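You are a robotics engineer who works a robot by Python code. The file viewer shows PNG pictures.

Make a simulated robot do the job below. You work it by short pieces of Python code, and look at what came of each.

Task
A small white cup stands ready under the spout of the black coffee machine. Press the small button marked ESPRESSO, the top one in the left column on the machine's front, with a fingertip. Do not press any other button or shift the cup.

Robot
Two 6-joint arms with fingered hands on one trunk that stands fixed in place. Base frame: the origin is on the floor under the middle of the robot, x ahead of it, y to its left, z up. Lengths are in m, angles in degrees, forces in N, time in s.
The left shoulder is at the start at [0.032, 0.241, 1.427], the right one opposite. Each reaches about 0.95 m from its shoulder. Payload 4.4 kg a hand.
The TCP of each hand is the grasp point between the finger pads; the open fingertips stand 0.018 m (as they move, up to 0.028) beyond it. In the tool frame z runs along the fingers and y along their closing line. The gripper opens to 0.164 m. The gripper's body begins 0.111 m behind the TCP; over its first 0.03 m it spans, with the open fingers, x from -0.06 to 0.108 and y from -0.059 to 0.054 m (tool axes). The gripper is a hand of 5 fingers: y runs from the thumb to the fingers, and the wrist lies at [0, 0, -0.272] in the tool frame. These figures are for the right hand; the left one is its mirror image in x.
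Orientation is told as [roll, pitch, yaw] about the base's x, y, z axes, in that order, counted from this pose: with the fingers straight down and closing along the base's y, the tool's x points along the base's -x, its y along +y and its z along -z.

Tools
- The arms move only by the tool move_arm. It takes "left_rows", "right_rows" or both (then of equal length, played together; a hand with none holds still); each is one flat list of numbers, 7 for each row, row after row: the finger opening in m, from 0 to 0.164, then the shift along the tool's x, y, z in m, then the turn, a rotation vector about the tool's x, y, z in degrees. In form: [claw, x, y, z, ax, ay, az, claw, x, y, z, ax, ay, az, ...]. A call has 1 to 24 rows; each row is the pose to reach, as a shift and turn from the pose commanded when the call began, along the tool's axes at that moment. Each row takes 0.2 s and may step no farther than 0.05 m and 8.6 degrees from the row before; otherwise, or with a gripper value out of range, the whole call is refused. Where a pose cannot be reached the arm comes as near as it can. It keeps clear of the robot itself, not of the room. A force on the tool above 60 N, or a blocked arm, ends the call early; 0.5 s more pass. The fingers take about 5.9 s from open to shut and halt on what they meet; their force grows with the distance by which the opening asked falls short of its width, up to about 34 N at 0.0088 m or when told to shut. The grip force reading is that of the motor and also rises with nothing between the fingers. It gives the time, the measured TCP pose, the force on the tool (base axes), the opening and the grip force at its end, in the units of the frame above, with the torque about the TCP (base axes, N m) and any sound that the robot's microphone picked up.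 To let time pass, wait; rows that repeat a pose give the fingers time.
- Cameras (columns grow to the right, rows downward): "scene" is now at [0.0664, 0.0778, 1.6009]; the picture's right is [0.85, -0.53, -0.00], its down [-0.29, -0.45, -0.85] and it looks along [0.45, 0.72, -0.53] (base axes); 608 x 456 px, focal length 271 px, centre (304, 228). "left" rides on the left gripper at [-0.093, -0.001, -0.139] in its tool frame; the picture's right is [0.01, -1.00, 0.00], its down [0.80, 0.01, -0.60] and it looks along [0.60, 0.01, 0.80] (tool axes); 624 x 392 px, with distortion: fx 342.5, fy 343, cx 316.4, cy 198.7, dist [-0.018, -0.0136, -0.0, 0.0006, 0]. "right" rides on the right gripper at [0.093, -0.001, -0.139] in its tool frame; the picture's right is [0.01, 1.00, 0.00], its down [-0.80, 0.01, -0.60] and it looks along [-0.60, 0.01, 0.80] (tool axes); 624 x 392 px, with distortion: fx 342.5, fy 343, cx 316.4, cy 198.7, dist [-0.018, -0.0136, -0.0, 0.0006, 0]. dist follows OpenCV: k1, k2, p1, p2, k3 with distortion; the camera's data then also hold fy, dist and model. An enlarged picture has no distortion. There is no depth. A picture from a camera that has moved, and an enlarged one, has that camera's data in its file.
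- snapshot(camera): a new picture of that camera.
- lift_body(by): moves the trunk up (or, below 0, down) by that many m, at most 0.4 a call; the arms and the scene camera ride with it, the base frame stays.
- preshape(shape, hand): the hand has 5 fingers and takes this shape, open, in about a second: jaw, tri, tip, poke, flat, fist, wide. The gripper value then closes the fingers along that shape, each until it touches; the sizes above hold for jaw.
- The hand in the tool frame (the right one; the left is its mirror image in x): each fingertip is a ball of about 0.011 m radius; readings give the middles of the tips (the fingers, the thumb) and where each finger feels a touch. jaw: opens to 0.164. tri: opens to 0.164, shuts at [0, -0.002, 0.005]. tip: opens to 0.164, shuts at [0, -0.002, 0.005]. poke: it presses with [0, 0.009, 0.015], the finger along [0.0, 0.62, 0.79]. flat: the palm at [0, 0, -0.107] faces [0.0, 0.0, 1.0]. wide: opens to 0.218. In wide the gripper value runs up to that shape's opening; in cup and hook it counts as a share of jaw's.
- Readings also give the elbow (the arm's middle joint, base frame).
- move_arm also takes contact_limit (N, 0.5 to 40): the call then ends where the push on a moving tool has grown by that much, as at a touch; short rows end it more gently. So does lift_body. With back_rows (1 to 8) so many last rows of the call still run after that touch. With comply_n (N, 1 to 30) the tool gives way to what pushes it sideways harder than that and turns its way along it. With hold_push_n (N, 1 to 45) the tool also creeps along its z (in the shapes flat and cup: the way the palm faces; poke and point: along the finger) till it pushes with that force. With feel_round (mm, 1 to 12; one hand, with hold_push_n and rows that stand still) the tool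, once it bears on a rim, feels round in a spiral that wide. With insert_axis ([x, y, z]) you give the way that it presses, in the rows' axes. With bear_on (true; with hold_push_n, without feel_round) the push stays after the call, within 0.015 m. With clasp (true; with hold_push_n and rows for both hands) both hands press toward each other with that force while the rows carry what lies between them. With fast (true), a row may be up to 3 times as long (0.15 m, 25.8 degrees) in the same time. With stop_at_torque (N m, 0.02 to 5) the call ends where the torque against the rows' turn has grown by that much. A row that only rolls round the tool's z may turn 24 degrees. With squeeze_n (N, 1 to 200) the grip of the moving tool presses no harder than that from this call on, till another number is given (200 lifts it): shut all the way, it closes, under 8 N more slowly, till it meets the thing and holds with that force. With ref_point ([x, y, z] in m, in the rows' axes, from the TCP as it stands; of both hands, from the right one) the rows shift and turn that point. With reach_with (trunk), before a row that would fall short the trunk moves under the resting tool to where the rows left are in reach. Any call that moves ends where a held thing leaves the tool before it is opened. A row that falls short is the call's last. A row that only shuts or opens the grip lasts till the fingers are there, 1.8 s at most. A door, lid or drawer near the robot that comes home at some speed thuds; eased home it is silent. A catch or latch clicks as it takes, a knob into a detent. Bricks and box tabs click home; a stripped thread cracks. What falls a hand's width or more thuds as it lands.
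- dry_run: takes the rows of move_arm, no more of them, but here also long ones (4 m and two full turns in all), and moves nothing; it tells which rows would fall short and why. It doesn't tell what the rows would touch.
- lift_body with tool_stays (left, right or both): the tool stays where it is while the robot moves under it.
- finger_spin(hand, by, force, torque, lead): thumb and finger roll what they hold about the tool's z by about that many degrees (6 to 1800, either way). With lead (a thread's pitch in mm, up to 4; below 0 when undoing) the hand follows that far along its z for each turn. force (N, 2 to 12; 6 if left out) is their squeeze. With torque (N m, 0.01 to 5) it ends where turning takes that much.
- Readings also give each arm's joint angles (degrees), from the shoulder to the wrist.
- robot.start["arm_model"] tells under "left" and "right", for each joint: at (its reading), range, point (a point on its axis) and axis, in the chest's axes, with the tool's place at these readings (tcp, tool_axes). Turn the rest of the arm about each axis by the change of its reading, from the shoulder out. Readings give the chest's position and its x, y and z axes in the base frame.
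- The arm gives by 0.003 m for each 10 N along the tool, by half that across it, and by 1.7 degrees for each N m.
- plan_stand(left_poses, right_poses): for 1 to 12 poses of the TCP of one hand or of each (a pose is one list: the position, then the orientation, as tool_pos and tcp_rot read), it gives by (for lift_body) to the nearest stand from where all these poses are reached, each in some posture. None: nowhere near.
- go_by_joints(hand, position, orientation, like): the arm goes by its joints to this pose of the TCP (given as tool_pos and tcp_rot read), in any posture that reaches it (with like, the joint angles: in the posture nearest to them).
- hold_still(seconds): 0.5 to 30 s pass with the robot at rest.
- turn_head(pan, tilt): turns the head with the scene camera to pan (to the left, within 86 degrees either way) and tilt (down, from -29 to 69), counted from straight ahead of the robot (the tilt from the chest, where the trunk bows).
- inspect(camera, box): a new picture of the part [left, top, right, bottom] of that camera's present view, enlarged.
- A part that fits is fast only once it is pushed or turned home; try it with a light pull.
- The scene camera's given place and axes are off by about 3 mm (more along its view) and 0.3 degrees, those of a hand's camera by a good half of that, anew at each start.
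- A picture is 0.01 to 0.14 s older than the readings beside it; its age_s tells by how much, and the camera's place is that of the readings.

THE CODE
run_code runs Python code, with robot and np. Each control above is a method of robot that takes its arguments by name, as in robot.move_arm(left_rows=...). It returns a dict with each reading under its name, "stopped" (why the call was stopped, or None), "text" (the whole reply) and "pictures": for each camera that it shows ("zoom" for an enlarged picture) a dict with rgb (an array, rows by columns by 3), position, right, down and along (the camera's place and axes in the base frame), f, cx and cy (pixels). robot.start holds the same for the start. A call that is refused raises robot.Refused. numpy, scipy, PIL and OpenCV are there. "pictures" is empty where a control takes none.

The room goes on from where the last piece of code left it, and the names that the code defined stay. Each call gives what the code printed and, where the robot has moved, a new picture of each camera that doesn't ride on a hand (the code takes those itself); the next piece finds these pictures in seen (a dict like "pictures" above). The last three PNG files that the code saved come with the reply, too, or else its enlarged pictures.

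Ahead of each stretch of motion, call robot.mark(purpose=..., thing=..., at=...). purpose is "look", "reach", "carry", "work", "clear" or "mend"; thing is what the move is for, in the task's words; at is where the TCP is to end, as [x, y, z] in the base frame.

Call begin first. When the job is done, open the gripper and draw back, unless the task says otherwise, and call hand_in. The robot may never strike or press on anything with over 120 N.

Request:
begin()

```text
The code runs in /workdir/runs/start0.
clock: 0.0
left_tool_pos: [0.2438, 0.3372, 1.4957]
left_tcp_rot: [0.1, 0.1, 0.0]
left_force: [-0.3, -0.9, -0.3]
left_wrist_torque: [-0.02, -0.02, 0.03]
left_grip_width: 0.1638
left_finger_force: 0.0
left_shape: jaw
left_fingertips: [[-0.043, 0.0921, 0.0059], [-0.0142, 0.0927, 0.0057], [0.0139, 0.0925, 0.006], [0.0429, 0.0929, 0.0068], [0.0001, -0.0967, 0.0036]]
left_joint angles: [33.6, 143.5, 0.0, 116.6, -28.5, 98.7, -64.6]
left_elbow: [-0.0573, 0.4521, 1.6954]
right_tool_pos: [0.6631, -0.2414, 1.1005]
right_tcp_rot: [-0.2, 0.0, 0.1]
right_force: [-0.3, 0.2, -1.1]
right_wrist_torque: [-0.01, -0.02, 0.01]
right_grip_width: 0.1638
right_finger_force: 0.1
right_shape: jaw
right_fingertips: [[0.0434, 0.0935, 0.0076], [0.0141, 0.0927, 0.0072], [-0.0146, 0.0931, 0.0065], [-0.0431, 0.093, 0.0071], [-0.0001, -0.0966, 0.0045]]
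right_joint angles: [56.3, 15.8, 0.0, 59.9, 18.0, -114.5, -81.0]
right_elbow: [0.3475, -0.2835, 1.2654]
trunk travel left (down, up): [-0.676, 0.066]
chest position: [0.0071, 0.002, 1.4229]
chest axes: [[1.0, 0.0, -0.0061], [0.0, 1.0, -0.0013], [0.0061, 0.0013, 1.0]]
head pan, tilt: [57.7, 32.0]
at 0 s; pictures: scene
```

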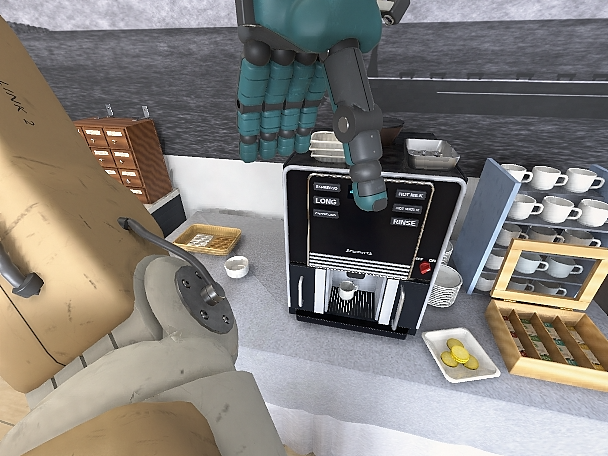

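```python
from PIL import Image
import json
def show(p,name): Image.fromarray(p['rgb']).save(name)
def meta(p): return {k:v for k,v in p.items() if k!='rgb'}
print({k:v for k,v in robot.start.items() if k not in('pictures',)})
s0=robot.start['pictures']['scene']; print(meta(s0))
z=robot.inspect(camera='scene',box=[270,150,480,350]); z1=z['pictures']['zoom']; show(z1,'z1.png'); print(meta(z1), z1['rgb'].shape)
l=robot.snapshot(camera='left')['pictures']['left']; show(l,'l.png'); print(meta(l))
r=robot.snapshot(camera='right')['pictures']['right']; show(r,'r.png'); print(meta(r))
```

```text
{'stopped': None, 'text': 'clock: 0.0\nleft_tool_pos: [0.2438, 0.3372, 1.4957]\nleft_tcp_rot: [0.1, 0.1, 0.0]\nleft_force: [-0.3, -0.9, -0.3]\nleft_wrist_torque: [-0.02, -0.02, 0.03]\nleft_grip_width: 0.1638\nleft_finger_force: 0.0\nleft_shape: jaw\nleft_fingertips: [[-0.043, 0.0921, 0.0059], [-0.0142, 0.0927, 0.0057], [0.0139, 0.0925, 0.006], [0.0429, 0.0929, 0.0068], [0.0001, -0.0967, 0.0036]]\nleft_joint angles: [33.6, 143.5, 0.0, 116.6, -28.5, 98.7, -64.6]\nleft_elbow: [-0.0573, 0.4521, 1.6954]\nright_tool_pos: [0.6631, -0.2414, 1.1005]\nright_tcp_rot: [-0.2, 0.0, 0.1]\nright_force: [-0.3, 0.2, -1.1]\nright_wrist_torque: [-0.01, -0.02, 0.01]\nright_grip_width: 0.1638\nright_finger_force: 0.1\nright_shape: jaw\nright_fingertips: [[0.0434, 0.0935, 0.0076], [0.0141, 0.0927, 0.0072], [-0.0146, 0.0931, 0.0065], [-0.0431, 0.093, 0.0071], [-0.0001, -0.0966, 0.0045]]\nright_joint angles: [56.3, 15.8, 0.0, 59.9, 18.0, -114.5, -81.0]\nright_elbow: [0.3475, -0.2835, 1.2654]\ntrunk travel left (down, up): [-0.676, 0.066]\nchest position: [0.0071, 0.002, 1.4229]\nchest axes: [[1.0, 0.0, -0.0061], [0.0, 1.0, -0.0013], [0.0061, 0.0013, 1.0]]\nhead pan, tilt: [57.7, 32.0]', 'clock': 0.0, 'left_tool_pos':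 [0.2438, 0.3372, 1.4957], 'left_tcp_rot': [0.1, 0.1, 0.0], 'left_force': [-0.3, -0.9, -0.3], 'left_wrist_torque': [-0.02, -0.02, 0.03], 'left_grip_width': 0.1638, 'left_finger_force': 0.0, 'left_shape': 'jaw', 'left_fingertips': [[-0.043, 0.0921, 0.0059], [-0.0142, 0.0927, 0.0057], [0.0139, 0.0925, 0.006], [0.0429, 0.0929, 0.0068], [0.0001, -0.0967, 0.0036]], 'left_joint angles': [33.6, 143.5, 0.0, 116.6, -28.5, 98.7, -64.6], 'left_elbow': [-0.0573, 0.4521, 1.6954], 'right_tool_pos': [0.6631, -0.2414, 1.1005], 'right_tcp_rot': [-0.2, 0.0, 0.1], 'right_force': [-0.3, 0.2, -1.1], 'right_wrist_torque': [-0.01, -0.02, 0.01], 'right_grip_width': 0.1638, 'right_finger_force': 0.1, 'right_shape': 'jaw', 'right_fingertips': [[0.0434, 0.0935, 0.0076], [0.0141, 0.0927, 0.0072], [-0.0146, 0.0931, 0.0065], [-0.0431, 0.093, 0.0071], [-0.0001, -0.0966, 0.0045]], 'right_joint angles': [56.3, 15.8, 0.0, 59.9, 18.0, -114.5, -81.0], 'right_elbow': [0.3475, -0.2835, 1.2654], 'trunk travel left (down, up)': [-0.676, 0.066], 'chest position': [0.0071, 0.002, 1.4229], 'chest axes': [[1.0, 0.0, -0.0061], [0.0, 1.0, -0.0013], [0.0061, 0.0013, 1.0]], 'head pan, tilt': [57.7, 32.0], 'arm_model': {'left': {'at': [33.57, 143.46, 0.0, 116.63, -28.51, 98.69, -64.63], 'range': [[-66.0, 170.0], [-23.0, 147.0], [0.0, 0.0], [2.0, 144.0], [-164.0, 164.0], [-115.0, 115.0], [-172.0, 172.0]], 'point': [[0.0127, 0.1686, 0.0013], [0.0244, 0.2395, 0.0049], [-0.0106, 0.3057, 0.08], [-0.0669, 0.455, 0.2718], [0.0285, 0.4254, 0.3152], [0.2262, 0.3308, 0.3503], [0.2268, 0.331, 0.2953]], 'axis': [[0.0015, -0.955, -0.2967], [0.8305, -0.1641, 0.5323], [0.0, 0.0, 0.0], [0.4481, 0.7643, -0.4637], [-0.8907, 0.4262, -0.1583], [0.4304, 0.9026, 0.0087], [-0.0103, -0.0047, 0.9999]], 'slides': [False, False, False, False, False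, False, False], 'tcp': [0.229, 0.332, 0.0783], 'tool_axes': [[-0.9999, 0.0022, -0.0102], [0.0022, 1.0, 0.0047], [0.0103, 0.0047, -0.9999]]}, 'right': {'at': [56.32, 15.76, 0.0, 59.95, 18.04, -114.5, -80.99], 'range': [[-66.0, 170.0], [-23.0, 147.0], [0.0, 0.0], [2.0, 144.0], [-164.0, 164.0], [-115.0, 115.0], [-172.0, 172.0]], 'point': [[0.0127, -0.1723, 0.0009], [0.0304, -0.2414, 0.01], [0.1189, -0.2562, -0.0466], [0.3425, -0.2831, -0.1539], [0.4497, -0.2758, -0.1361], [0.6482, -0.2442, -0.042], [0.6488, -0.2441, -0.097]], 'axis': [[-0.0015, -0.9557, 0.2943], [-0.5504, -0.2449, -0.7982], [0.0, 0.0, 0.0], [0.0194, -0.9595, 0.2811], [0.8944, 0.1422, 0.424], [0.1568, -0.9876, 0.0006], [0.0102, 0.001, -0.9999]], 'slides': [False, False, False, False, False, False, False], 'tcp': [0.651, -0.2439, -0.314], 'tool_axes': [[-1.0, -0.0001, -0.0102], [-0.0001, 1.0, 0.001], [0.0102, 0.001, -0.9999]]}}}
{'position': array([0.0664, 0.0778, 1.6009]), 'right': array([ 0.8452, -0.5345, -0.0036]), 'down': array([-0.2879, -0.4494, -0.8457]), 'along': array([ 0.4504,  0.7158, -0.5337]), 'f': 271.2, 'cx': 304.0, 'cy': 228.0, 'age_s': 0.036}
{'position': array([0.0664, 0.0778, 1.6009]), 'right': array([ 0.8452, -0.5345, -0.0036]), 'down': array([-0.2879, -0.4494, -0.8457]), 'along': array([ 0.4504,  0.7158, -0.5337]), 'f': 618.3, 'cx': 142.1, 'cy': 177.8, 'age_s': 0.036} (456, 608, 3)
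{'position': array([0.3384, 0.3344, 1.6356]), 'right': array([-0.0143, -0.9999, -0.0029]), 'down': array([-0.7992,  0.0096,  0.601 ]), 'along': array([-0.6009,  0.0109, -0.7993]), 'f': 342.5, 'cx': 316.4, 'cy': 198.7, 'fy': 343.0, 'dist': array([-0.018 , -0.0136, -0.    ,  0.0006,  0.    ]), 'model': 'radial', 'age_s': 0.048}
{'position': array([ 0.5684, -0.2402,  1.2393]), 'right': array([-0.0133,  0.9999, -0.0018]), 'down': array([0.801 , 0.0117, 0.5985]), 'along': array([ 0.5985,  0.0065, -0.8011]), 'f': 342.5, 'cx': 316.4, 'cy': 198.7, 'fy': 343.0, 'dist': array([-0.018 , -0.0136, -0.    ,  0.0006,  0.    ]), 'model': 'radial', 'age_s': 0.043}
at 0 s; pictures: z1.png, l.png, r.png
```

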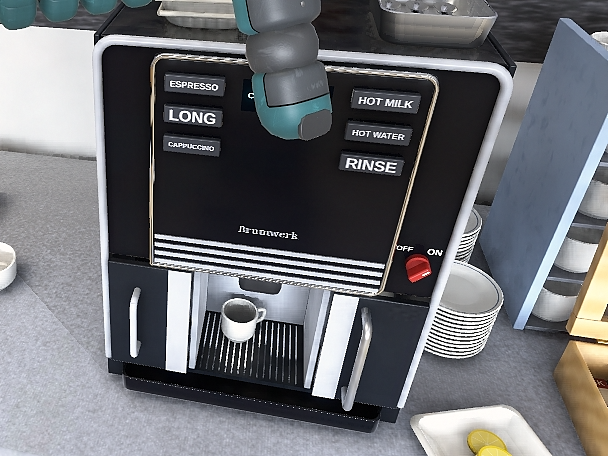

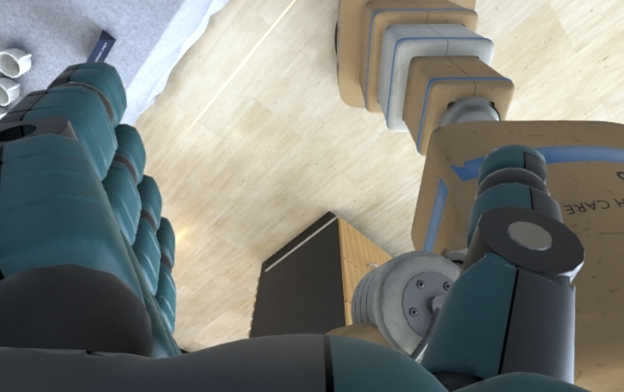

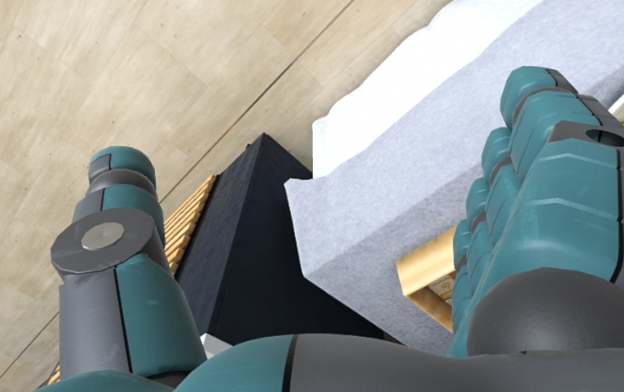

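```python
z2=robot.inspect(camera='scene',box=[296,165,376,225])['pictures']['zoom']; show(z2,'z2.png'); print(meta(z2))
z3=robot.inspect(camera='scene',box=[275,240,435,360])['pictures']['zoom']; show(z3,'z3.png'); print(meta(z3))
Image.fromarray(s0['rgb']).resize((1216,912),Image.LANCZOS).save('s0.png')
```

```text
{'position': array([0.0664, 0.0778, 1.6009]), 'right': array([ 0.8452, -0.5345, -0.0036]), 'down': array([-0.2879, -0.4494, -0.8457]), 'along': array([ 0.4504,  0.7158, -0.5337]), 'f': 2061.1, 'cx': 60.8, 'cy': 478.8, 'age_s': 0.036}
{'position': array([0.0664, 0.0778, 1.6009]), 'right': array([ 0.8452, -0.5345, -0.0036]), 'down': array([-0.2879, -0.4494, -0.8457]), 'along': array([ 0.4504,  0.7158, -0.5337]), 'f': 1030.5, 'cx': 110.2, 'cy': -45.6, 'age_s': 0.036}
at 0 s; pictures: z2.png, z3.png, s0.png
```

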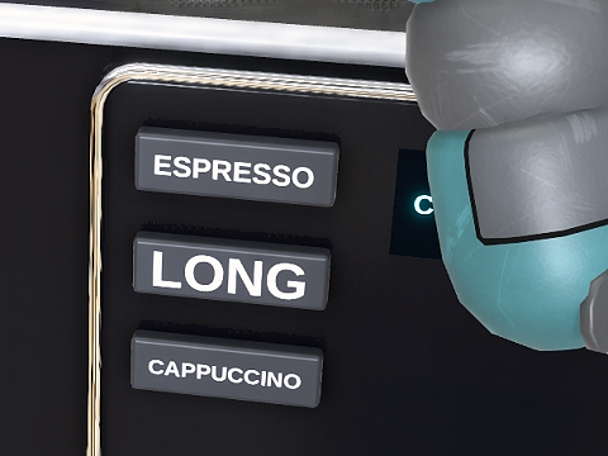

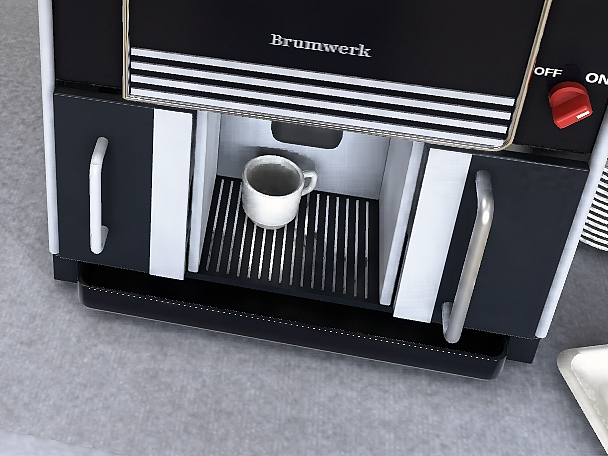

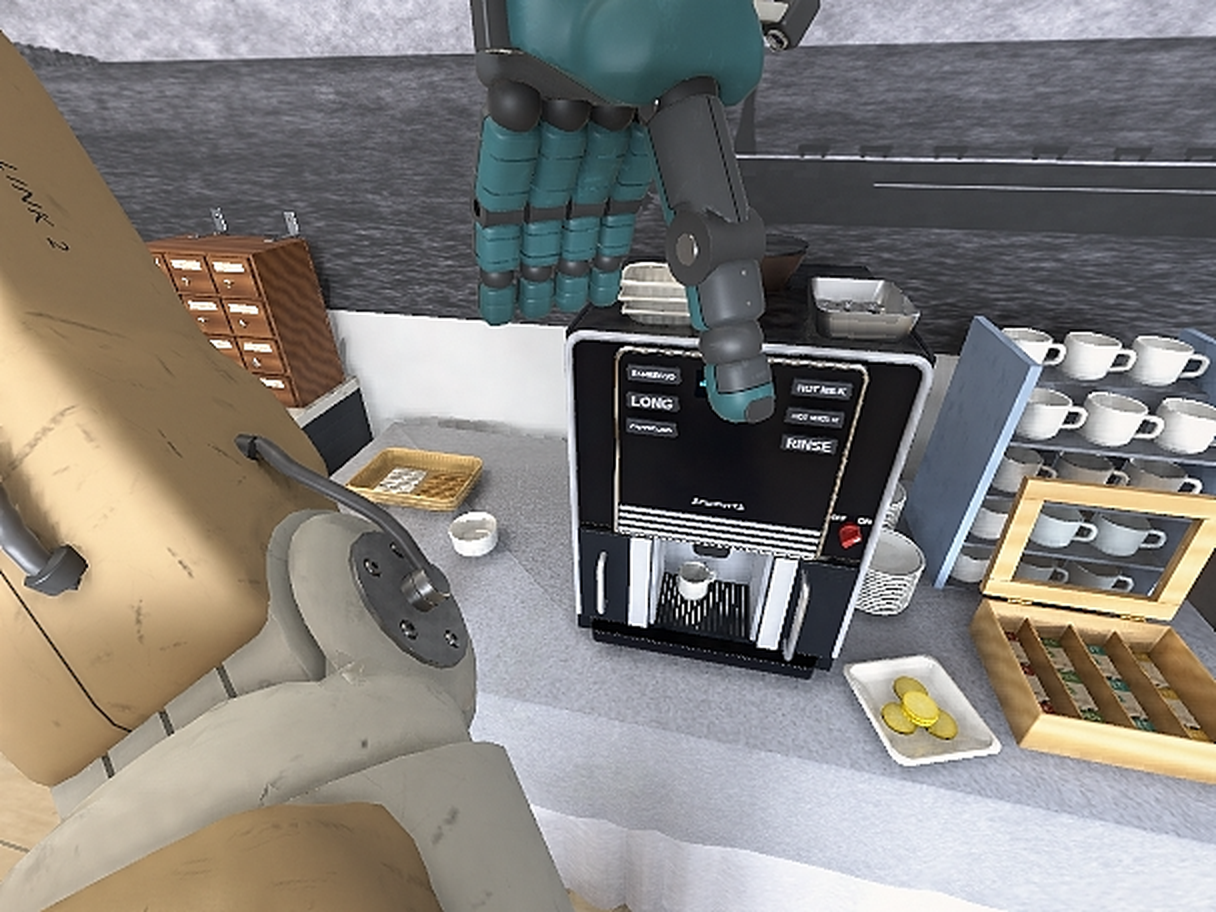

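```python
import cv2
from scipy.spatial.transform import Rotation as Rot
def ray(p,u,v):
    if 'dist' in p and p.get('dist') is not None:
        K=np.array([[p['f'],0,p['cx']],[0,p.get('fy',p['f']),p['cy']],[0,0,1]])
        x,y=cv2.undistortPoints(np.array([[[u,v]]],float),K,np.array(p['dist'],float))[0,0]
    else:
        x=(u-p['cx'])/p['f']; y=(v-p['cy'])/p['f']
    d=np.array(p['along'])+x*np.array(p['right'])+y*np.array(p['down'])
    return np.array(p['position']),d/np.linalg.norm(d)
def atz(p,u,v,z):
    o,d=ray(p,u,v); return o+d*(z-o[2])/d[2]
def proj(p,P):
    q=np.array(P)-p['position']; c=np.array([q@p['right'],q@p['down'],q@p['along']])
    if p.get('dist') is not None:
        K=np.array([[p['f'],0,p['cx']],[0,p.get('fy',p['f']),p['cy']],[0,0,1]])
        return cv2.projectPoints(c[None],np.zeros(3),np.zeros(3),K,np.array(p['dist'],float))[0][0,0]
    return np.array([p['cx']+p['f']*c[0]/c[2],p['cy']+p['f']*c[1]/c[2]])
def hdir(p,a,b):
    A=atz(p,*a,1.0);B=atz(p,*b,1.0);d=B-A; return np.degrees(np.arctan2(d[1],d[0]))
print('stripe',hdir(z3,(131,49),(514,98)), 'tray',hdir(z3,(84,285),(498,359)),'btn',hdir(z1,(165,89),(417,113)), hdir(z1,(164,148),(402,175)),'top',hdir(z1,(108,37),(500,64)))
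for h in (0.7,0.75,0.8,0.85,0.9,0.95):
    a=atz(s0,240,346,h);b=atz(s0,607,421,h)
    c=atz(r,303,272,h);d=atz(r,465,188,h)
    t=(b-a)/np.linalg.norm(b-a); n=np.array([-t[1],t[0],0])
    print(h,np.round(a,3),np.round(b,3),np.round(c,3),np.round(d,3),np.degrees(np.arctan2(t[1],t[0])),(c-a)@n,(d-a)@n)
    A=atz(z3,54,279,h);B=atz(z3,533,363,h);t=(B-A)/np.linalg.norm(B-A); n=np.array([-t[1],t[0],0])
    o,d=ray(z2,234,171);P=o+d*((A-o)@n)/(d@n)
    print('   width',np.linalg.norm(B-A),np.degrees(np.arctan2(t[1],t[0])),'button',P)
```

```text
stripe -44.42907163452809 tray -44.93379125504001 btn -45.85054634920089 -45.70546820898032 top -44.17597009440089
0.7 [0.192 0.724 0.7  ] [ 1.007 -0.081  0.7  ] [ 1.186 -0.264  0.7  ] [0.941 0.05  0.7  ] -44.66664704263493 -0.004638849985695648 0.0471253175539556
   width 0.4976729942874676 -44.715887341169704 button [0.5143859  0.6635568  1.27729767]
0.75 [0.185 0.688 0.75 ] [ 0.955 -0.072  0.75 ] [ 1.128 -0.262  0.75 ] [0.907 0.023 0.75 ] -44.66664704263493 -0.012856286970270192 0.034108680908742285
   width 0.47005211548363435 -44.715887341169704 button [0.48952266 0.63104726 1.29525762]
0.8 [0.178 0.653 0.8  ] [ 0.903 -0.064  0.8  ] [ 1.071 -0.26   0.8  ] [ 0.872 -0.004  0.8  ] -44.66664704263493 -0.0210737239548444 0.02109204426352885
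   width 0.4424312366798011 -44.715887341169704 button [0.46465941 0.59853773 1.31321757]
0.85 [0.171 0.617 0.85 ] [ 0.85  -0.055  0.85 ] [ 1.014 -0.258  0.85 ] [ 0.838 -0.031  0.85 ] -44.66664704263493 -0.029291160939418835 0.008075407618315527
   width 0.4148103578759679 -44.715887341169704 button [0.43979617 0.56602819 1.33117751]
0.9 [0.164 0.581 0.9  ] [ 0.798 -0.046  0.9  ] [ 0.957 -0.255  0.9  ] [ 0.803 -0.058  0.9  ] -44.666647042634935 -0.03750859792399332 -0.004941229026897739
   width 0.3871894790721346 -44.715887341169704 button [0.41493293 0.53351866 1.34913746]
0.95 [0.157 0.545 0.95 ] [ 0.746 -0.037  0.95 ] [ 0.9   -0.253  0.95 ] [ 0.769 -0.085  0.95 ] -44.666647042634935 -0.04572603490856785 -0.01795786567211116
   width 0.35956860026830134 -44.71588734116972 button [0.39006969 0.50100912 1.36709741]
at 0 s; pictures: none, as the robot has not moved
```

```python
zr=robot.inspect(camera='right',box=[270,60,560,340])['pictures']['zoom']; show(zr,'zr.png'); print(meta(zr),zr['rgb'].shape)
zl=robot.inspect(camera='left',box=[0,0,240,150])['pictures']['zoom']; show(zl,'zl.png'); print(meta(zl),zl['rgb'].shape)
zs=robot.inspect(camera='scene',box=[228,200,608,456])['pictures']['zoom']; show(zs,'zs.png'); print(meta(zs),zs['rgb'].shape)
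```

```text
{'position': array([ 0.5684, -0.2402,  1.2393]), 'right': array([-0.0133,  0.9999, -0.0018]), 'down': array([0.801 , 0.0117, 0.5985]), 'along': array([ 0.5985,  0.0065, -0.8011]), 'f': 467.0, 'cx': 174.6, 'cy': 192.3, 'age_s': 0.043} (388, 624, 3)
{'position': array([0.3384, 0.3344, 1.6356]), 'right': array([-0.0143, -0.9999, -0.0029]), 'down': array([-0.7992,  0.0096,  0.601 ]), 'along': array([-0.6009,  0.0109, -0.7993]), 'f': 832.5, 'cx': 809.3, 'cy': 506.7, 'age_s': 0.048} (388, 624, 3)
{'position': array([0.0664, 0.0778, 1.6009]), 'right': array([ 0.8452, -0.5345, -0.0036]), 'down': array([-0.2879, -0.4494, -0.8457]), 'along': array([ 0.4504,  0.7158, -0.5337]), 'f': 433.9, 'cx': 121.6, 'cy': 91.2, 'age_s': 0.036} (456, 608, 3)
at 0 s; pictures: zr.png, zl.png, zs.png
```

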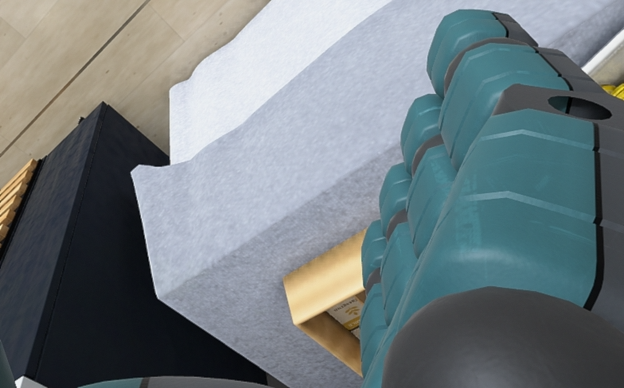

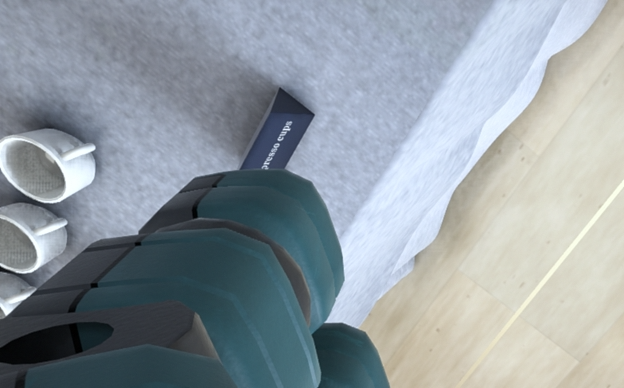

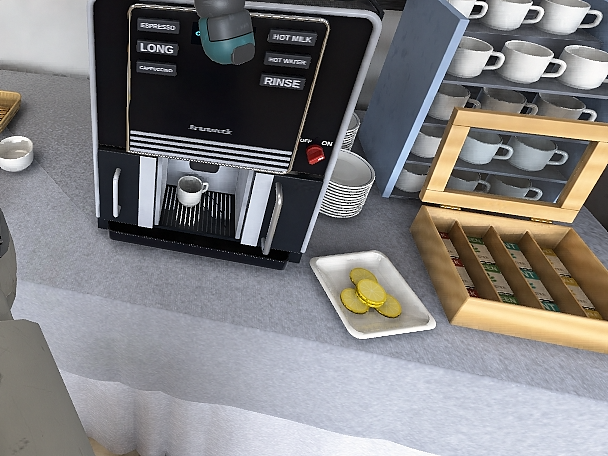

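```python
n=np.array([np.cos(np.radians(45.3)),np.sin(np.radians(45.3)),0]); t=np.array([n[1],-n[0],0])
for h in (0.7,0.75,0.8,0.85,0.9,0.95):
    f=lambda p,u,v: np.round([atz(p,u,v,h)@t,atz(p,u,v,h)@n],3)
    print(h,'L',f(zl,495,0),f(zl,345,232),'S',f(zs,20,286),f(zs,608,397),'R',f(zr,400,145),f(zr,160,298),'| box S',f(zs,450,324),f(zs,607,350),'R',f(zr,365,228),f(zr,284,279))
```

```text
0.7 L [-0.273  0.633] [-0.588  0.636] S [-0.365  0.636] [0.779 0.657] R [0.585 0.671] [1.035 0.661] | box S [0.553 0.746] [0.836 0.754] R [0.696 0.768] [0.853 0.773]
0.75 L [-0.258  0.624] [-0.556  0.627] S [-0.345  0.606] [0.736 0.626] R [0.584 0.63 ] [0.992 0.621] | box S [0.522 0.71 ] [0.789 0.718] R [0.685 0.718] [0.827 0.722]
0.8 L [-0.244  0.616] [-0.525  0.619] S [-0.325  0.577] [0.692 0.595] R [0.583 0.589] [0.949 0.581] | box S [0.49  0.675] [0.742 0.682] R [0.674 0.668] [0.801 0.672]
0.85 L [-0.229  0.607] [-0.493  0.61 ] S [-0.305  0.547] [0.648 0.564] R [0.582 0.548] [0.906 0.541] | box S [0.459 0.639] [0.696 0.646] R [0.662 0.618] [0.775 0.622]
0.9 L [-0.214  0.599] [-0.461  0.602] S [-0.286  0.518] [0.605 0.534] R [0.581 0.507] [0.864 0.501] | box S [0.428 0.603] [0.649 0.609] R [0.651 0.568] [0.749 0.571]
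0.95 L [-0.199  0.591] [-0.43   0.593] S [-0.266  0.488] [0.561 0.503] R [0.58  0.466] [0.821 0.461] | box S [0.397 0.567] [0.602 0.573] R [0.639 0.518] [0.723 0.521]
at 0 s; pictures: none, as the robot has not moved
```

```python
B=np.array([0.485,0.625,1.298])
robot.mark(purpose='reach',thing='ESPRESSO button',at=list(np.round(B-0.02*n,3)))
st=robot.preshape(shape='poke',hand='left'); print(st['text'])
l=robot.snapshot(camera='left')['pictures']['left']; show(l,'l.png')
R0=np.diag([-1.,1,-1])
def Rof(rpy): return Rot.from_euler('xyz',rpy,degrees=True).as_matrix()@R0
def rpyof(R): return Rot.from_matrix(R@R0.T).as_euler('xyz',degrees=True)
def Rtilt(a,n=n):
    a=np.radians(a); up=np.array([0,0,1.])
    zz=np.cos(a)*n-np.sin(a)*up; yy=np.sin(a)*n+np.cos(a)*up
    return np.c_[np.cross(yy,zz),yy,zz]
tip=np.array([0,0.009,0.015])
def rows_for(p0,Ra,poses,g):
    out=[]
    for p,R in poses:
        out+= [g]+list(Ra.T@(p-p0))+list(Rot.from_matrix(Ra.T@R).as_rotvec(degrees=True))
    return [float(x) for x in out]
p0=np.array(st['left_tool_pos']);Ra=Rof(st['left_tcp_rot'])
for a in (38,25,10):
    R1=Rtilt(a)
    poses=[(B-d*n-R1@tip,R1) for d in (0.12,0.06,0,-0.03)]
    print(a,rpyof(R1),robot.dry_run(left_rows=rows_for(p0,Ra,poses,0.164))['text'])
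```

```text
clock: 1.6
left_tool_pos: [0.2441, 0.3372, 1.4956]
left_tcp_rot: [0.1, 0.1, 0.0]
left_force: [0.9, 0.2, 0.7]
left_wrist_torque: [-0.02, -0.02, 0.03]
left_grip_width: 0.0002
left_finger_force: 0.1
left_shape: poke
left_fingertips: [[-0.0427, 0.0137, -0.0248], [-0.0139, 0.0139, -0.0246], [0.0143, 0.0143, -0.0251], [0.0436, 0.0137, -0.0249], [-0.0002, 0.0036, 0.0005]]
left_joint angles: [33.4, 143.5, 0.0, 116.6, -28.5, 98.6, -64.7]
left_elbow: [-0.0552, 0.4534, 1.6978]
right_tool_pos: [0.6629, -0.2416, 1.1004]
right_tcp_rot: [-0.3, 0.0, 0.1]
right_force: [0.2, 0.2, 0.3]
right_wrist_torque: [-0.01, 0.01, 0.04]
right_grip_width: 0.1638
right_finger_force: 0.0
right_shape: jaw
right_fingertips: [[0.0434, 0.0935, 0.0076], [0.0141, 0.0927, 0.0072], [-0.0146, 0.0931, 0.0065], [-0.0431, 0.093, 0.0071], [-0.0001, -0.0966, 0.0045]]
right_joint angles: [56.3, 15.7, 0.0, 59.9, 18.0, -114.6, -81.0]
right_elbow: [0.3475, -0.2835, 1.2654]
trunk travel left (down, up): [-0.676, 0.066]
chest position: [0.007, 0.002, 1.4229]
chest axes: [[1.0, 0.0, -0.0061], [0.0, 1.0, -0.0013], [0.0061, 0.0013, 1.0]]
head pan, tilt: [57.7, 32.0]
38 [ 52.    0.  -44.7] left hand would fall short: row 1, 2, 3, 4 (row 1: the arm can't take that pose from this posture; short by 0.162 m and 35.0 degrees; the last pose is in reach with the trunk moved by 0.05 m; with reach_with the robot looks for a place from which the rows are in reach)
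left fingertips at the last pose, as now bent (base frame): [[0.516, 0.593, 1.33], [0.495, 0.614, 1.33], [0.476, 0.633, 1.33], [0.455, 0.654, 1.33], [0.496, 0.634, 1.306]]
25 [ 6.50000000e+01  1.27222187e-14 -4.47000000e+01] left hand would fall short: row 1, 2, 3, 4 (row 1: joint 3 at its end (1 is at the shoulder); short by 0.146 m and 36.0 degrees; the last pose is in reach with the trunk moved by 0.05 m; with reach_with the robot looks for a place from which the rows are in reach)
left fingertips at the last pose, as now bent (base frame): [[0.512, 0.589, 1.323], [0.491, 0.61, 1.323], [0.472, 0.629, 1.323], [0.451, 0.65, 1.323], [0.495, 0.633, 1.303]]
10 [ 8.00000000e+01 -1.27222187e-14 -4.47000000e+01] left hand would fall short: row 1, 2, 3, 4 (row 1: joint 3 at its end (1 is at the shoulder); short by 0.162 m and 47.0 degrees; another posture of the arm reaches the last pose; with reach_with the robot looks for a place from which the rows are in reach)
left fingertips at the last pose, as now bent (base frame): [[0.509, 0.586, 1.313], [0.488, 0.607, 1.313], [0.469, 0.626, 1.313], [0.448, 0.647, 1.313], [0.495, 0.633, 1.299]]
at 2 s; pictures: scene, l.png
```

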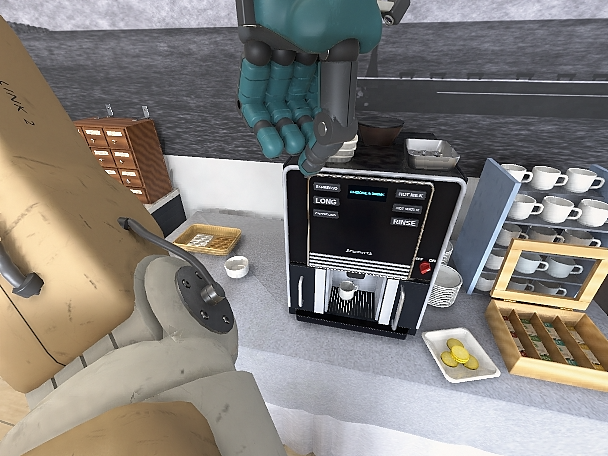

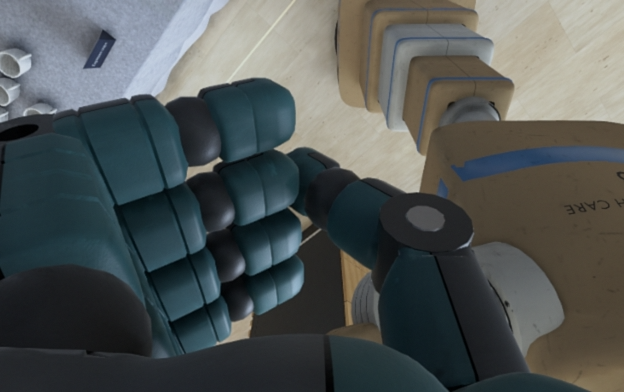

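```python
from scipy.optimize import least_squares
zh=robot.inspect(camera='scene',box=[200,10,420,185])['pictures']['zoom']; show(zh,'zh.png'); print(meta(zh))
zp0=robot.inspect(camera='scene',box=[300,165,440,270])['pictures']['zoom']; show(zp0,'zp0.png'); print(meta(zp0))
AM=robot.start['arm_model']
cp=np.array(st['chest position']); CA=np.array(st['chest axes']).T
def fk(q,side='left',pts=False):
    m=AM[side]; R=np.eye(3); T=np.zeros(3); P=[]
    for i in range(7):
        a=np.array(m['axis'][i]); p=np.array(m['point'][i])
        P.append(cp+CA@(R@p+T))
        if np.linalg.norm(a)<0.5: continue
        Ri=Rot.from_rotvec(a/np.linalg.norm(a)*np.radians(q[i]-m['at'][i])).as_matrix()
        T=R@(p-Ri@p)+T; R=R@Ri
    pos=cp+CA@(R@np.array(m['tcp'])+T); RR=CA@R@np.array(m['tool_axes']).T
    return (pos,RR,np.array(P)) if pts else (pos,RR)
idx=[0,1,3,4,5,6]
def ik(p,R,q0,side='left'):
    rg=np.array(AM[side]['range'])[idx]
    def res(x):
        q=np.zeros(7);q[idx]=x; a,b=fk(q,side)
        return np.r_[(a-p),0.2*Rot.from_matrix(R.T@b).as_rotvec()]
    s=least_squares(res,np.clip(np.array(q0)[idx],rg[:,0]+1e-3,rg[:,1]-1e-3),bounds=(rg[:,0],rg[:,1]),max_nfev=60,xtol=1e-6,ftol=1e-8,gtol=1e-12)
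    q=np.zeros(7);q[idx]=s.x
    return q,np.linalg.norm(s.fun)
q0=np.array(st['left_joint angles'])
np.set_printoptions(precision=3,suppress=True,linewidth=160)
print(fk(q0,pts=True))
rng=np.random.default_rng(0)
for a in (38,20):
  R1=Rtilt(a)
  for d in (0.12,0):
    sols=[]
    for k in range(12):
        rg=np.array(AM['left']['range']); qi=q0 if k==0 else rng.uniform(rg[:,0],rg[:,1])
        q,e=ik(B-d*n-R1@tip,R1,qi)
        if e<1e-3 and not any(np.abs(q-s).max()<1 for s in sols): sols.append(q)
    print(a,d,np.round(sols,0))
```

```text
{'position': array([0.0664, 0.0778, 1.6009]), 'right': array([ 0.8452, -0.5345, -0.0036]), 'down': array([-0.2879, -0.4494, -0.8457]), 'along': array([ 0.4504,  0.7158, -0.5337]), 'f': 706.7, 'cx': 288.4, 'cy': 568.0, 'age_s': 0.038}
{'position': array([0.0664, 0.0778, 1.6009]), 'right': array([ 0.8452, -0.5345, -0.0036]), 'down': array([-0.2879, -0.4494, -0.8457]), 'along': array([ 0.4504,  0.7158, -0.5337]), 'f': 1177.8, 'cx': 17.4, 'cy': 273.6, 'age_s': 0.038}
(array([0.237, 0.334, 1.499]), array([[-1.   ,  0.002,  0.003],
       [ 0.002,  1.   ,  0.003],
       [-0.003,  0.003, -1.   ]]), array([[ 0.02 ,  0.171,  1.424],
       [ 0.031,  0.242,  1.427],
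       [-0.003,  0.308,  1.503],
       [-0.058,  0.457,  1.695],
       [ 0.038,  0.428,  1.737],
       [ 0.236,  0.333,  1.771],
       [ 0.236,  0.334,  1.716]]))
38 0.12 []
38 0 []
20 0.12 []
20 0 []
at 2 s; pictures: zh.png, zp0.png
```

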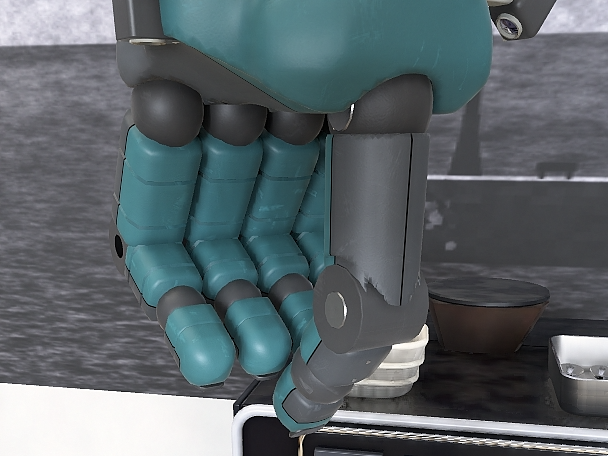

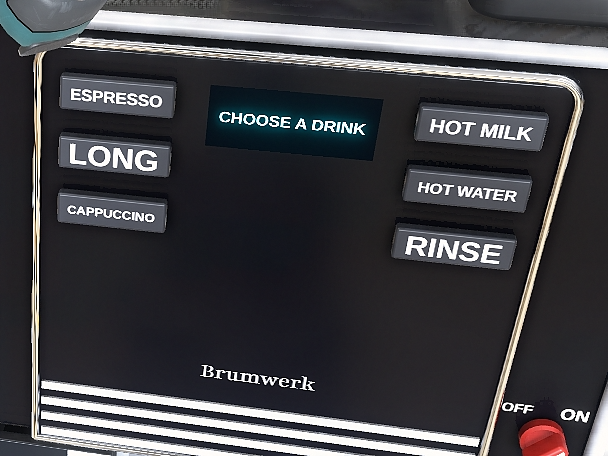

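```python
def toolpt(p,u,v,x,p0,Ra):
    o,d=ray(p,u,v); o=Ra.T@(o-p0); d=Ra.T@d; return o+d*(x-o[0])/d[0]
for uv in [(265,112),(192,130),(30,175),(295,110)]: print(uv,toolpt(l,*uv,-0.043,p0,Ra))
for uv in [(292,436),(332,420),(275,398),(300,400),(285,425)]: print('thumb',uv,toolpt(zh,*uv,0,p0,Ra))
for f in st['left_fingertips']+[list(tip)]: print(proj(l,p0+Ra@np.array(f)),proj(zh,p0+Ra@np.array(f)))
_,_,P=fk(q0,pts=True)
a1=CA@np.array(AM['left']['axis'][0]); 
print('rad',np.linalg.norm(np.cross(P[5]-P[0],a1)))
# reach of the wrist
def wik(W,qi):
    rg=np.array(AM['left']['range'])[[0,1,3]]
    def res(x):
        q=q0.copy();q[[0,1,3]]=x; return fk(q,pts=True)[2][5]-W
    s=least_squares(res,qi,bounds=(rg[:,0],rg[:,1]),max_nfev=40,gtol=1e-12); return np.round(s.x),round(np.linalg.norm(s.fun),3)
for yaw in (0,15,30):
  for a in (-10,0,15,30):
    nn=Rot.from_euler('z',yaw,degrees=True).apply(n); R1=Rtilt(a,nn)
    print(yaw,a,[ (wik(B-d*n-0.287*R1[:,2],[20,130,116])) for d in (0.1,-0.01)], B-0.287*R1[:,2])
```

```text
(265, 112) [-0.043  0.018 -0.016]
(192, 130) [-0.043  0.041 -0.031]
(30, 175) [-0.043  0.081 -0.059]
(295, 110) [-0.043  0.006 -0.015]
thumb (292, 436) [0.    0.019 0.026]
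thumb (332, 420) [ 0.    -0.014  0.007]
thumb (275, 398) [0.    0.035 0.011]
thumb (300, 400) [0.    0.012 0.006]
thumb (285, 425) [0.    0.026 0.022]
[273.554 122.15 ] [373.48 320.97]
[279.345 187.373] [323.653 329.389]
[283.264 238.373] [270.662 336.593]
[288.656 279.932] [212.032 346.993]
[306.858 180.691] [310.519 394.091]
[297.295 165.77 ] [303.379 420.805]
rad 0.35661323411993423
0 -10 [(array([-22.,  43., 140.]), np.float64(0.0)), (array([-13.,  57., 123.]), np.float64(0.0))] [0.286 0.424 1.248]
0 0 [(array([-19.,  57., 144.]), np.float64(0.01)), (array([-13.,  69., 128.]), np.float64(0.0))] [0.283 0.421 1.298]
0 15 [(array([-33., 131., 144.]), np.float64(0.024)), (array([-17., 101., 129.]), np.float64(0.0))] [0.29  0.428 1.372]
0 30 [(array([ -8., 110., 144.]), np.float64(0.035)), (array([-11., 110., 123.]), np.float64(0.018))] [0.31  0.448 1.442]
15 -10 [(array([ -9.,  22., 135.]), np.float64(0.0)), (array([ -0.,  39., 118.]), np.float64(0.0))] [0.345 0.379 1.248]
15 0 [(array([ -4.,  28., 140.]), np.float64(0.0)), (array([  3.,  46., 123.]), np.float64(0.0))] [0.343 0.376 1.298]
15 15 [(array([  5.,  46., 144.]), np.float64(0.0)), (array([  8.,  59., 125.]), np.float64(0.0))] [0.348 0.384 1.372]
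15 30 [(array([-19., 147., 139.]), np.float64(0.0)), (array([ 14.,  73., 122.]), np.float64(0.0))] [0.362 0.409 1.442]
30 -10 [(array([  2.,  13., 125.]), np.float64(0.0)), (array([ 11.,  29., 108.]), np.float64(0.0))] [0.413 0.352 1.248]
30 0 [(array([  7.,  16., 130.]), np.float64(0.0)), (array([ 14.,  33., 113.]), np.float64(0.0))] [0.412 0.347 1.298]
30 15 [(array([-27., 147., 138.]), np.float64(0.093)), (array([ 21.,  42., 115.]), np.float64(0.0))] [0.415 0.357 1.372]
30 30 [(array([-19., 147., 134.]), np.float64(0.055)), (array([ 27.,  53., 113.]), np.float64(0.0))] [0.422 0.385 1.442]
at 2 s; pictures: none, as the robot has not moved
```

```python
off=p0-fk(q0)[0]
balls=[(np.array([x,y,z]),rr) for x in(-0.043,0.043) for y,z,rr in [(0.014,-0.025,0.013),(0.043,-0.038,0.014),(0.072,-0.062,0.015)]]
def clear(R):
    m=R.T@n; return tip@m-max(c@m+rr for c,rr in balls)
def Rpar(yaw,a,roll):
    nn=Rot.from_euler('z',yaw,degrees=True).apply(n)
    return Rtilt(a,nn)@Rot.from_euler('z',roll,degrees=True).as_matrix()
for yaw in (0,4,8,12,16):
  for a in (0,10,20,30):
    best=max(range(-40,61,10),key=lambda ro: clear(Rpar(yaw,a,ro))-abs(ro)*0.00005)
    R1=Rpar(yaw,a,best); out=[]
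    q=np.array([-15,140,0,125,-28,60,-64.])
    for d in (-0.03,0.0,0.05,0.09):
        q,e=ik(B-d*n-R1@tip-off,R1,q); out.append((q[idx].round().astype(int).tolist(),round(float(e),3)))
    print(yaw,a,best,round(clear(R1),3),out)
```

```text
0 0 0 0.027 [([-46, 147, 125, -164, 80, -20], 0.032), ([-46, 147, 130, -164, 85, -20], 0.03), ([-44, 147, 139, -164, 93, -18], 0.03), ([-44, 147, 144, -164, 97, -17], 0.033)]
0 10 0 0.026 [([-44, 144, 125, -164, 75, -25], 0.013), ([-42, 144, 130, -164, 80, -24], 0.013), ([-42, 145, 139, -164, 89, -21], 0.011), ([-43, 147, 144, -164, 93, -18], 0.015)]
0 20 0 0.023 [([-20, 110, 126, -161, 71, -67], 0.003), ([-19, 110, 132, -162, 77, -65], 0.007), ([-19, 110, 141, -162, 87, -62], 0.01), ([-26, 130, 144, -155, 84, -43], 0.021)]
0 30 0 0.015 [([-12, 111, 122, -143, 69, -79], 0.01), ([-11, 110, 128, -144, 75, -76], 0.016), ([-10, 110, 137, -144, 84, -71], 0.021), ([-9, 111, 144, -143, 90, -67], 0.022)]
4 0 0 0.024 [([-47, 147, 124, -164, 81, -20], 0.027), ([-46, 147, 130, -164, 86, -19], 0.025), ([-45, 147, 139, -164, 93, -17], 0.026), ([-45, 147, 144, -164, 98, -16], 0.03)]
4 10 20 0.025 [([-44, 144, 125, -164, 76, -44], 0.001), ([-43, 143, 130, -164, 81, -44], 0.001), ([-42, 144, 139, -163, 89, -41], 0.0), ([-43, 147, 144, -162, 93, -37], 0.012)]
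4 20 10 0.022 [([-29, 130, 125, -156, 68, -57], 0.0), ([-24, 122, 131, -157, 75, -63], 0.0), ([-18, 110, 141, -159, 88, -72], 0.001), ([-28, 139, 144, -150, 83, -43], 0.014)]
4 30 10 0.014 [([-11, 111, 123, -142, 71, -88], 0.001), ([-10, 110, 128, -142, 77, -85], 0.007), ([-9, 110, 137, -142, 86, -80], 0.012), ([-8, 111, 144, -141, 91, -76], 0.013)]
8 0 0 0.021 [([-47, 147, 124, -164, 81, -19], 0.027), ([-47, 147, 130, -164, 86, -18], 0.026), ([-46, 147, 138, -164, 94, -17], 0.028), ([-45, 147, 144, -164, 99, -16], 0.033)]
8 10 40 0.025 [([-44, 147, 124, -159, 76, -62], 0.004), ([-43, 147, 130, -159, 81, -62], 0.004), ([-41, 147, 139, -158, 88, -60], 0.006), ([-40, 147, 144, -158, 92, -58], 0.015)]
8 20 20 0.022 [([-34, 140, 124, -150, 66, -57], 0.0), ([-31, 138, 130, -150, 72, -58], 0.0), ([-28, 137, 139, -150, 80, -57], 0.0), ([-30, 147, 144, -145, 81, -46], 0.006)]
8 30 20 0.012 [([-22, 130, 121, -137, 61, -79], 0.0), ([-16, 122, 127, -138, 71, -84], 0.0), ([-8, 110, 137, -140, 87, -89], 0.003), ([-6, 110, 144, -139, 93, -85], 0.004)]
12 0 -40 0.02 [([-47, 147, 124, -164, 81, 21], 0.036), ([-46, 147, 129, -164, 86, 21], 0.035), ([-45, 147, 138, -164, 94, 23], 0.037), ([-45, 147, 144, -164, 99, 24], 0.042)]
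12 10 50 0.024 [([-42, 147, 124, -156, 75, -74], 0.013), ([-41, 147, 130, -155, 80, -73], 0.013), ([-39, 147, 139, -154, 87, -71], 0.015), ([-37, 147, 144, -153, 90, -69], 0.021)]
12 20 30 0.021 [([-36, 147, 122, -144, 65, -63], 0.001), ([-34, 147, 128, -144, 70, -61], 0.0), ([-31, 147, 137, -143, 77, -58], 0.001), ([-28, 147, 144, -142, 81, -56], 0.005)]
12 30 20 0.012 [([-28, 141, 119, -132, 58, -70], 0.0), ([-24, 137, 125, -133, 64, -70], 0.0), ([-18, 133, 135, -133, 74, -70], 0.0), ([-15, 134, 142, -132, 79, -66], 0.0)]
16 0 60 0.018 [([-47, 147, 124, -162, 83, -79], 0.038), ([-46, 147, 130, -161, 88, -79], 0.038), ([-44, 147, 138, -160, 95, -77], 0.04), ([-44, 147, 144, -160, 99, -75], 0.045)]
16 10 60 0.023 [([-41, 147, 124, -152, 74, -85], 0.023), ([-39, 147, 129, -152, 79, -84], 0.022), ([-37, 147, 138, -151, 85, -82], 0.024), ([-35, 147, 144, -149, 89, -80], 0.029)]
16 20 40 0.019 [([-35, 147, 122, -141, 65, -73], 0.011), ([-33, 147, 127, -141, 69, -72], 0.01), ([-29, 147, 136, -140, 76, -69], 0.01), ([-27, 147, 143, -139, 80, -66], 0.014)]
16 30 30 0.011 [([-31, 147, 117, -127, 57, -76], 0.0), ([-27, 146, 123, -127, 61, -74], 0.0), ([-23, 145, 133, -127, 68, -71], 0.0), ([-20, 147, 140, -126, 71, -66], 0.0)]
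at 2 s; pictures: none, as the robot has not moved
```

```python
for yaw,a,ro in [(12,35,20),(14,35,20),(14,40,20),(12,30,20),(14,30,25)]:
    R1=Rpar(yaw,a,ro); T1=B-0.10*n+np.array([0,0,0.07])
    q1,e=ik(T1-R1@tip-off,R1,np.array([-15,140,0,135,-125,70,-64.]))
    print(yaw,a,ro,q1,e,R1.T@(B-(T1-R1@tip)))
R1=Rpar(14,32,22); T1=B-0.10*n+np.array([0,0,0.065]); p1=T1-R1@tip
q1,e=ik(p1-off,R1,np.array([-15,140,0,135,-125,70,-64.])); print(q1,e,R1.T@(B-p1))
from scipy.spatial.transform import Slerp
sl=Slerp([0,1],Rot.from_matrix([Ra,R1])); q=q0
for s in np.linspace(0,1,11):
    pj,Rj=fk(q0+(q1-q0)*s); pj=pj+off
    q,e=ik(p0+(p1-p0)*s-off,sl(s).as_matrix(),q)
    print(round(s,1),pj,round(pj@n,3),'| line',q.round(),round(e,3))
```

```text
12 35 20 [  13.391  110.406    0.     139.066 -119.231  101.04   -94.703] 0.006700042505903524 [-0.02   0.015  0.135]
14 35 20 [  13.493  110.408    0.     138.806 -118.843  101.429  -93.76 ] 0.0018340476281227703 [-0.023  0.016  0.135]
14 40 20 [  15.992  110.432    0.     135.128 -112.788  100.576  -97.114] 0.004253387273755566 [-0.02   0.025  0.134]
12 30 20 [  10.192  110.382    0.     142.423 -125.911  102.008  -91.46 ] 0.0036012638334193266 [-0.024  0.005  0.135]
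14 30 25 [   6.088  119.931    0.     141.692 -121.909   94.377  -89.872] 1.5679064669658567e-15 [-0.027  0.008  0.134]
[   8.734  114.702    0.     140.947 -121.723   97.804  -90.736] 3.8598710288686947e-13 [-0.024  0.015  0.132]
0.0 [0.244 0.337 1.496] 0.411 | line [ 33. 144.   0. 116. -28.  99. -65.] 0.0
0.1 [0.258 0.374 1.471] 0.447 | line [ 30. 146.   0. 118. -33.  96. -72.] 0.0
0.2 [0.272 0.408 1.449] 0.482 | line [ 27. 147.   0. 120. -39.  93. -76.] 0.002
0.3 [0.286 0.44  1.431] 0.514 | line [ 25. 147.   0. 122. -46.  89. -80.] 0.003
0.4 [0.302 0.468 1.415] 0.545 | line [ 23. 147.   0. 125. -53.  86. -82.] 0.003
0.5 [0.318 0.492 1.402] 0.573 | line [ 20. 147.   0. 128. -60.  83. -83.] 0.002
0.6 [0.334 0.512 1.39 ] 0.599 | line [ 17. 147.   0. 131. -69.  79. -84.] 0.0
0.7 [0.352 0.527 1.381] 0.622 | line [ 14. 144.   0. 134. -79.  79. -82.] 0.0
0.8 [0.37  0.536 1.373] 0.641 | line [ 12. 139.   0. 137. -91.  81. -81.] 0.0
0.9 [0.387 0.541 1.368] 0.657 | line [   9.  131.    0.  139. -105.   86.  -82.] 0.0
1.0 [0.403 0.541 1.364] 0.668 | line [   9.  115.    0.  141. -122.   98.  -91.] 0.0
at 2 s; pictures: none, as the robot has not moved
```

```python
R1=Rpar(17,35,22); T1=B-0.095*n+np.array([0,0,0.065]); p1=T1-R1@tip
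q1,e=ik(p1-off,R1,np.array([-15,140,0,135,-125,70,-64.])); print(q1,e,R1.T@(B-p1))
sl=Slerp([0,1],Rot.from_matrix([Ra,R1])); q=q0; poses=[]
N=14
for k in range(1,N+1):
    u=k/N; s=u*u*(3-2*u)
    pj,Rj=fk(q0+(q1-q0)*s); pj=pj+off
    pl=p0+(p1-p0)*s; Rl=sl(s).as_matrix()
    w=0.3
    p=pl+w*(pj-pl); R=Rl@Rot.from_rotvec(w*Rot.from_matrix(Rl.T@Rj).as_rotvec()).as_matrix()
    q,e=ik(p-off,R,q); poses.append((p,R)); print(p,q.round(),round(e,4),fk(q,pts=True)[2][3])
rows1=rows_for(p0,Ra,poses,0.0)
print(robot.dry_run(left_rows=rows1)['text'])
```

```text
[   1.994  131.344    0.     136.442 -111.762   82.645  -83.871] 7.498729193638107e-16 [-0.026  0.018  0.127]
[0.247 0.341 1.493] [ 33. 144.   0. 117. -29.  98. -66.] 0.0 [-0.056  0.455  1.697]
[0.253 0.351 1.487] [ 31. 144.   0. 117. -32.  97. -68.] 0.0 [-0.053  0.452  1.7  ]
[0.264 0.366 1.477] [ 29. 145.   0. 118. -35.  96. -71.] 0.0 [-0.048  0.448  1.705]
[0.277 0.385 1.465] [ 26. 146.   0. 119. -40.  93. -74.] 0.0 [-0.041  0.444  1.71 ]
[0.292 0.407 1.452] [ 24. 146.   0. 121. -46.  90. -77.] 0.0 [-0.033  0.441  1.714]
[0.309 0.43  1.438] [ 21. 146.   0. 123. -53.  87. -80.] 0.0 [-0.023  0.44   1.716]
[0.326 0.454 1.425] [ 18. 146.   0. 126. -62.  84. -81.] 0.0 [-0.012  0.442  1.716]
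[0.343 0.476 1.411] [ 15. 144.   0. 129. -71.  82. -82.] 0.0 [0.001 0.448 1.713]
[0.359 0.495 1.399] [ 12. 142.   0. 131. -80.  80. -82.] 0.0 [0.013 0.458 1.706]
[0.375 0.512 1.388] [  9. 140.   0. 133. -90.  80. -82.] 0.0 [0.025 0.47  1.696]
[0.388 0.526 1.379] [  6. 137.   0. 135. -98.  81. -82.] 0.0 [0.034 0.484 1.684]
[0.398 0.536 1.371] [   4.  134.    0.  136. -105.   82.  -83.] 0.0 [0.041 0.496 1.672]
[0.405 0.542 1.366] [   3.  132.    0.  136. -110.   82.  -84.] 0.0 [0.045 0.505 1.662]
[0.407 0.544 1.365] [   2.  131.    0.  136. -112.   83.  -84.] 0.0 [0.047 0.508 1.658]
every row is in reach
left fingertips at the last pose, as now bent (base frame): [[0.436, 0.501, 1.379], [0.415, 0.519, 1.388], [0.395, 0.536, 1.397], [0.374, 0.554, 1.406], [0.409, 0.543, 1.37]]
at 2 s; pictures: scene
```

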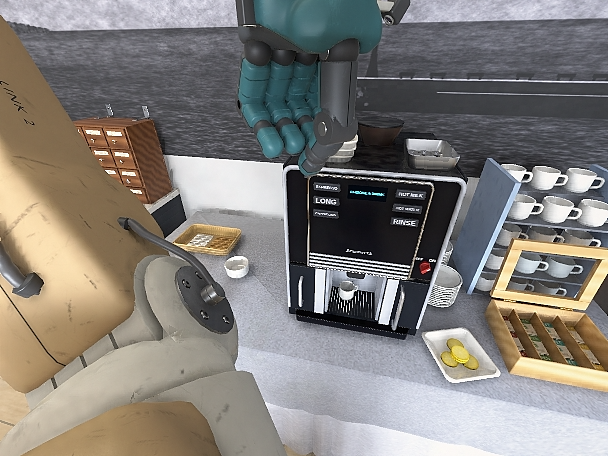

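```python
robot.mark(purpose='reach',thing='ESPRESSO button',at=[float(x) for x in p1.round(3)])
st=robot.move_arm(left_rows=rows1); print(st['text'])
l1=robot.snapshot(camera='left')['pictures']['left']; show(l1,'l1.png'); print(meta(l1), proj(l1,B))
```

```text
clock: 5.0
left_tool_pos: [0.4094, 0.5414, 1.3656]
left_tcp_rot: [53.2, 17.7, -40.9]
left_force: [0.7, -0.7, -0.8]
left_wrist_torque: [0.02, 0.03, 0.02]
left_grip_width: 0.0002
left_finger_force: 0.1
left_shape: poke
left_fingertips: [[-0.0433, 0.0098, -0.0309], [-0.0146, 0.0089, -0.0315], [0.014, 0.009, -0.0313], [0.0431, 0.0083, -0.0328], [-0.0002, -0.0001, 0.0035]]
left_joint angles: [1.7, 132.5, 0.0, 136.8, -111.9, 81.8, -82.8]
left_elbow: [0.0451, 0.502, 1.6641]
right_tool_pos: [0.6627, -0.2413, 1.1006]
right_tcp_rot: [-0.3, 0.0, 0.1]
right_force: [-0.3, 0.7, -0.2]
right_wrist_torque: [-0.04, -0.01, 0.0]
right_grip_width: 0.1638
right_finger_force: 0.1
right_shape: jaw
right_fingertips: [[0.0434, 0.0935, 0.0076], [0.0141, 0.0927, 0.0072], [-0.0146, 0.0931, 0.0065], [-0.0431, 0.093, 0.0071], [-0.0001, -0.0966, 0.0045]]
right_joint angles: [56.1, 15.8, 0.0, 60.4, 18.1, -114.8, -81.0]
right_elbow: [0.3493, -0.2866, 1.2658]
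left joints allow a turn about the tool's z of: [90.0, -250.0]
trunk travel left (down, up): [-0.676, 0.066]
chest position: [0.0083, 0.0019, 1.4228]
chest axes: [[1.0, 0.0, -0.0068], [0.0, 1.0, -0.002], [0.0068, 0.002, 1.0]]
head pan, tilt: [57.7, 32.0]
{'position': array([0.423, 0.383, 1.416]), 'right': array([-0.586, -0.285, -0.758]), 'down': array([-0.801,  0.067,  0.595]), 'along': array([-0.119,  0.956, -0.268]), 'f': 342.5, 'cx': 316.4, 'cy': 198.7, 'fy': 343.0, 'dist': array([-0.018, -0.014, -0.   ,  0.001,  0.   ]), 'model': 'radial', 'age_s': 0.038} [295.008  59.764]
at 5 s; pictures: scene, l1.png
```

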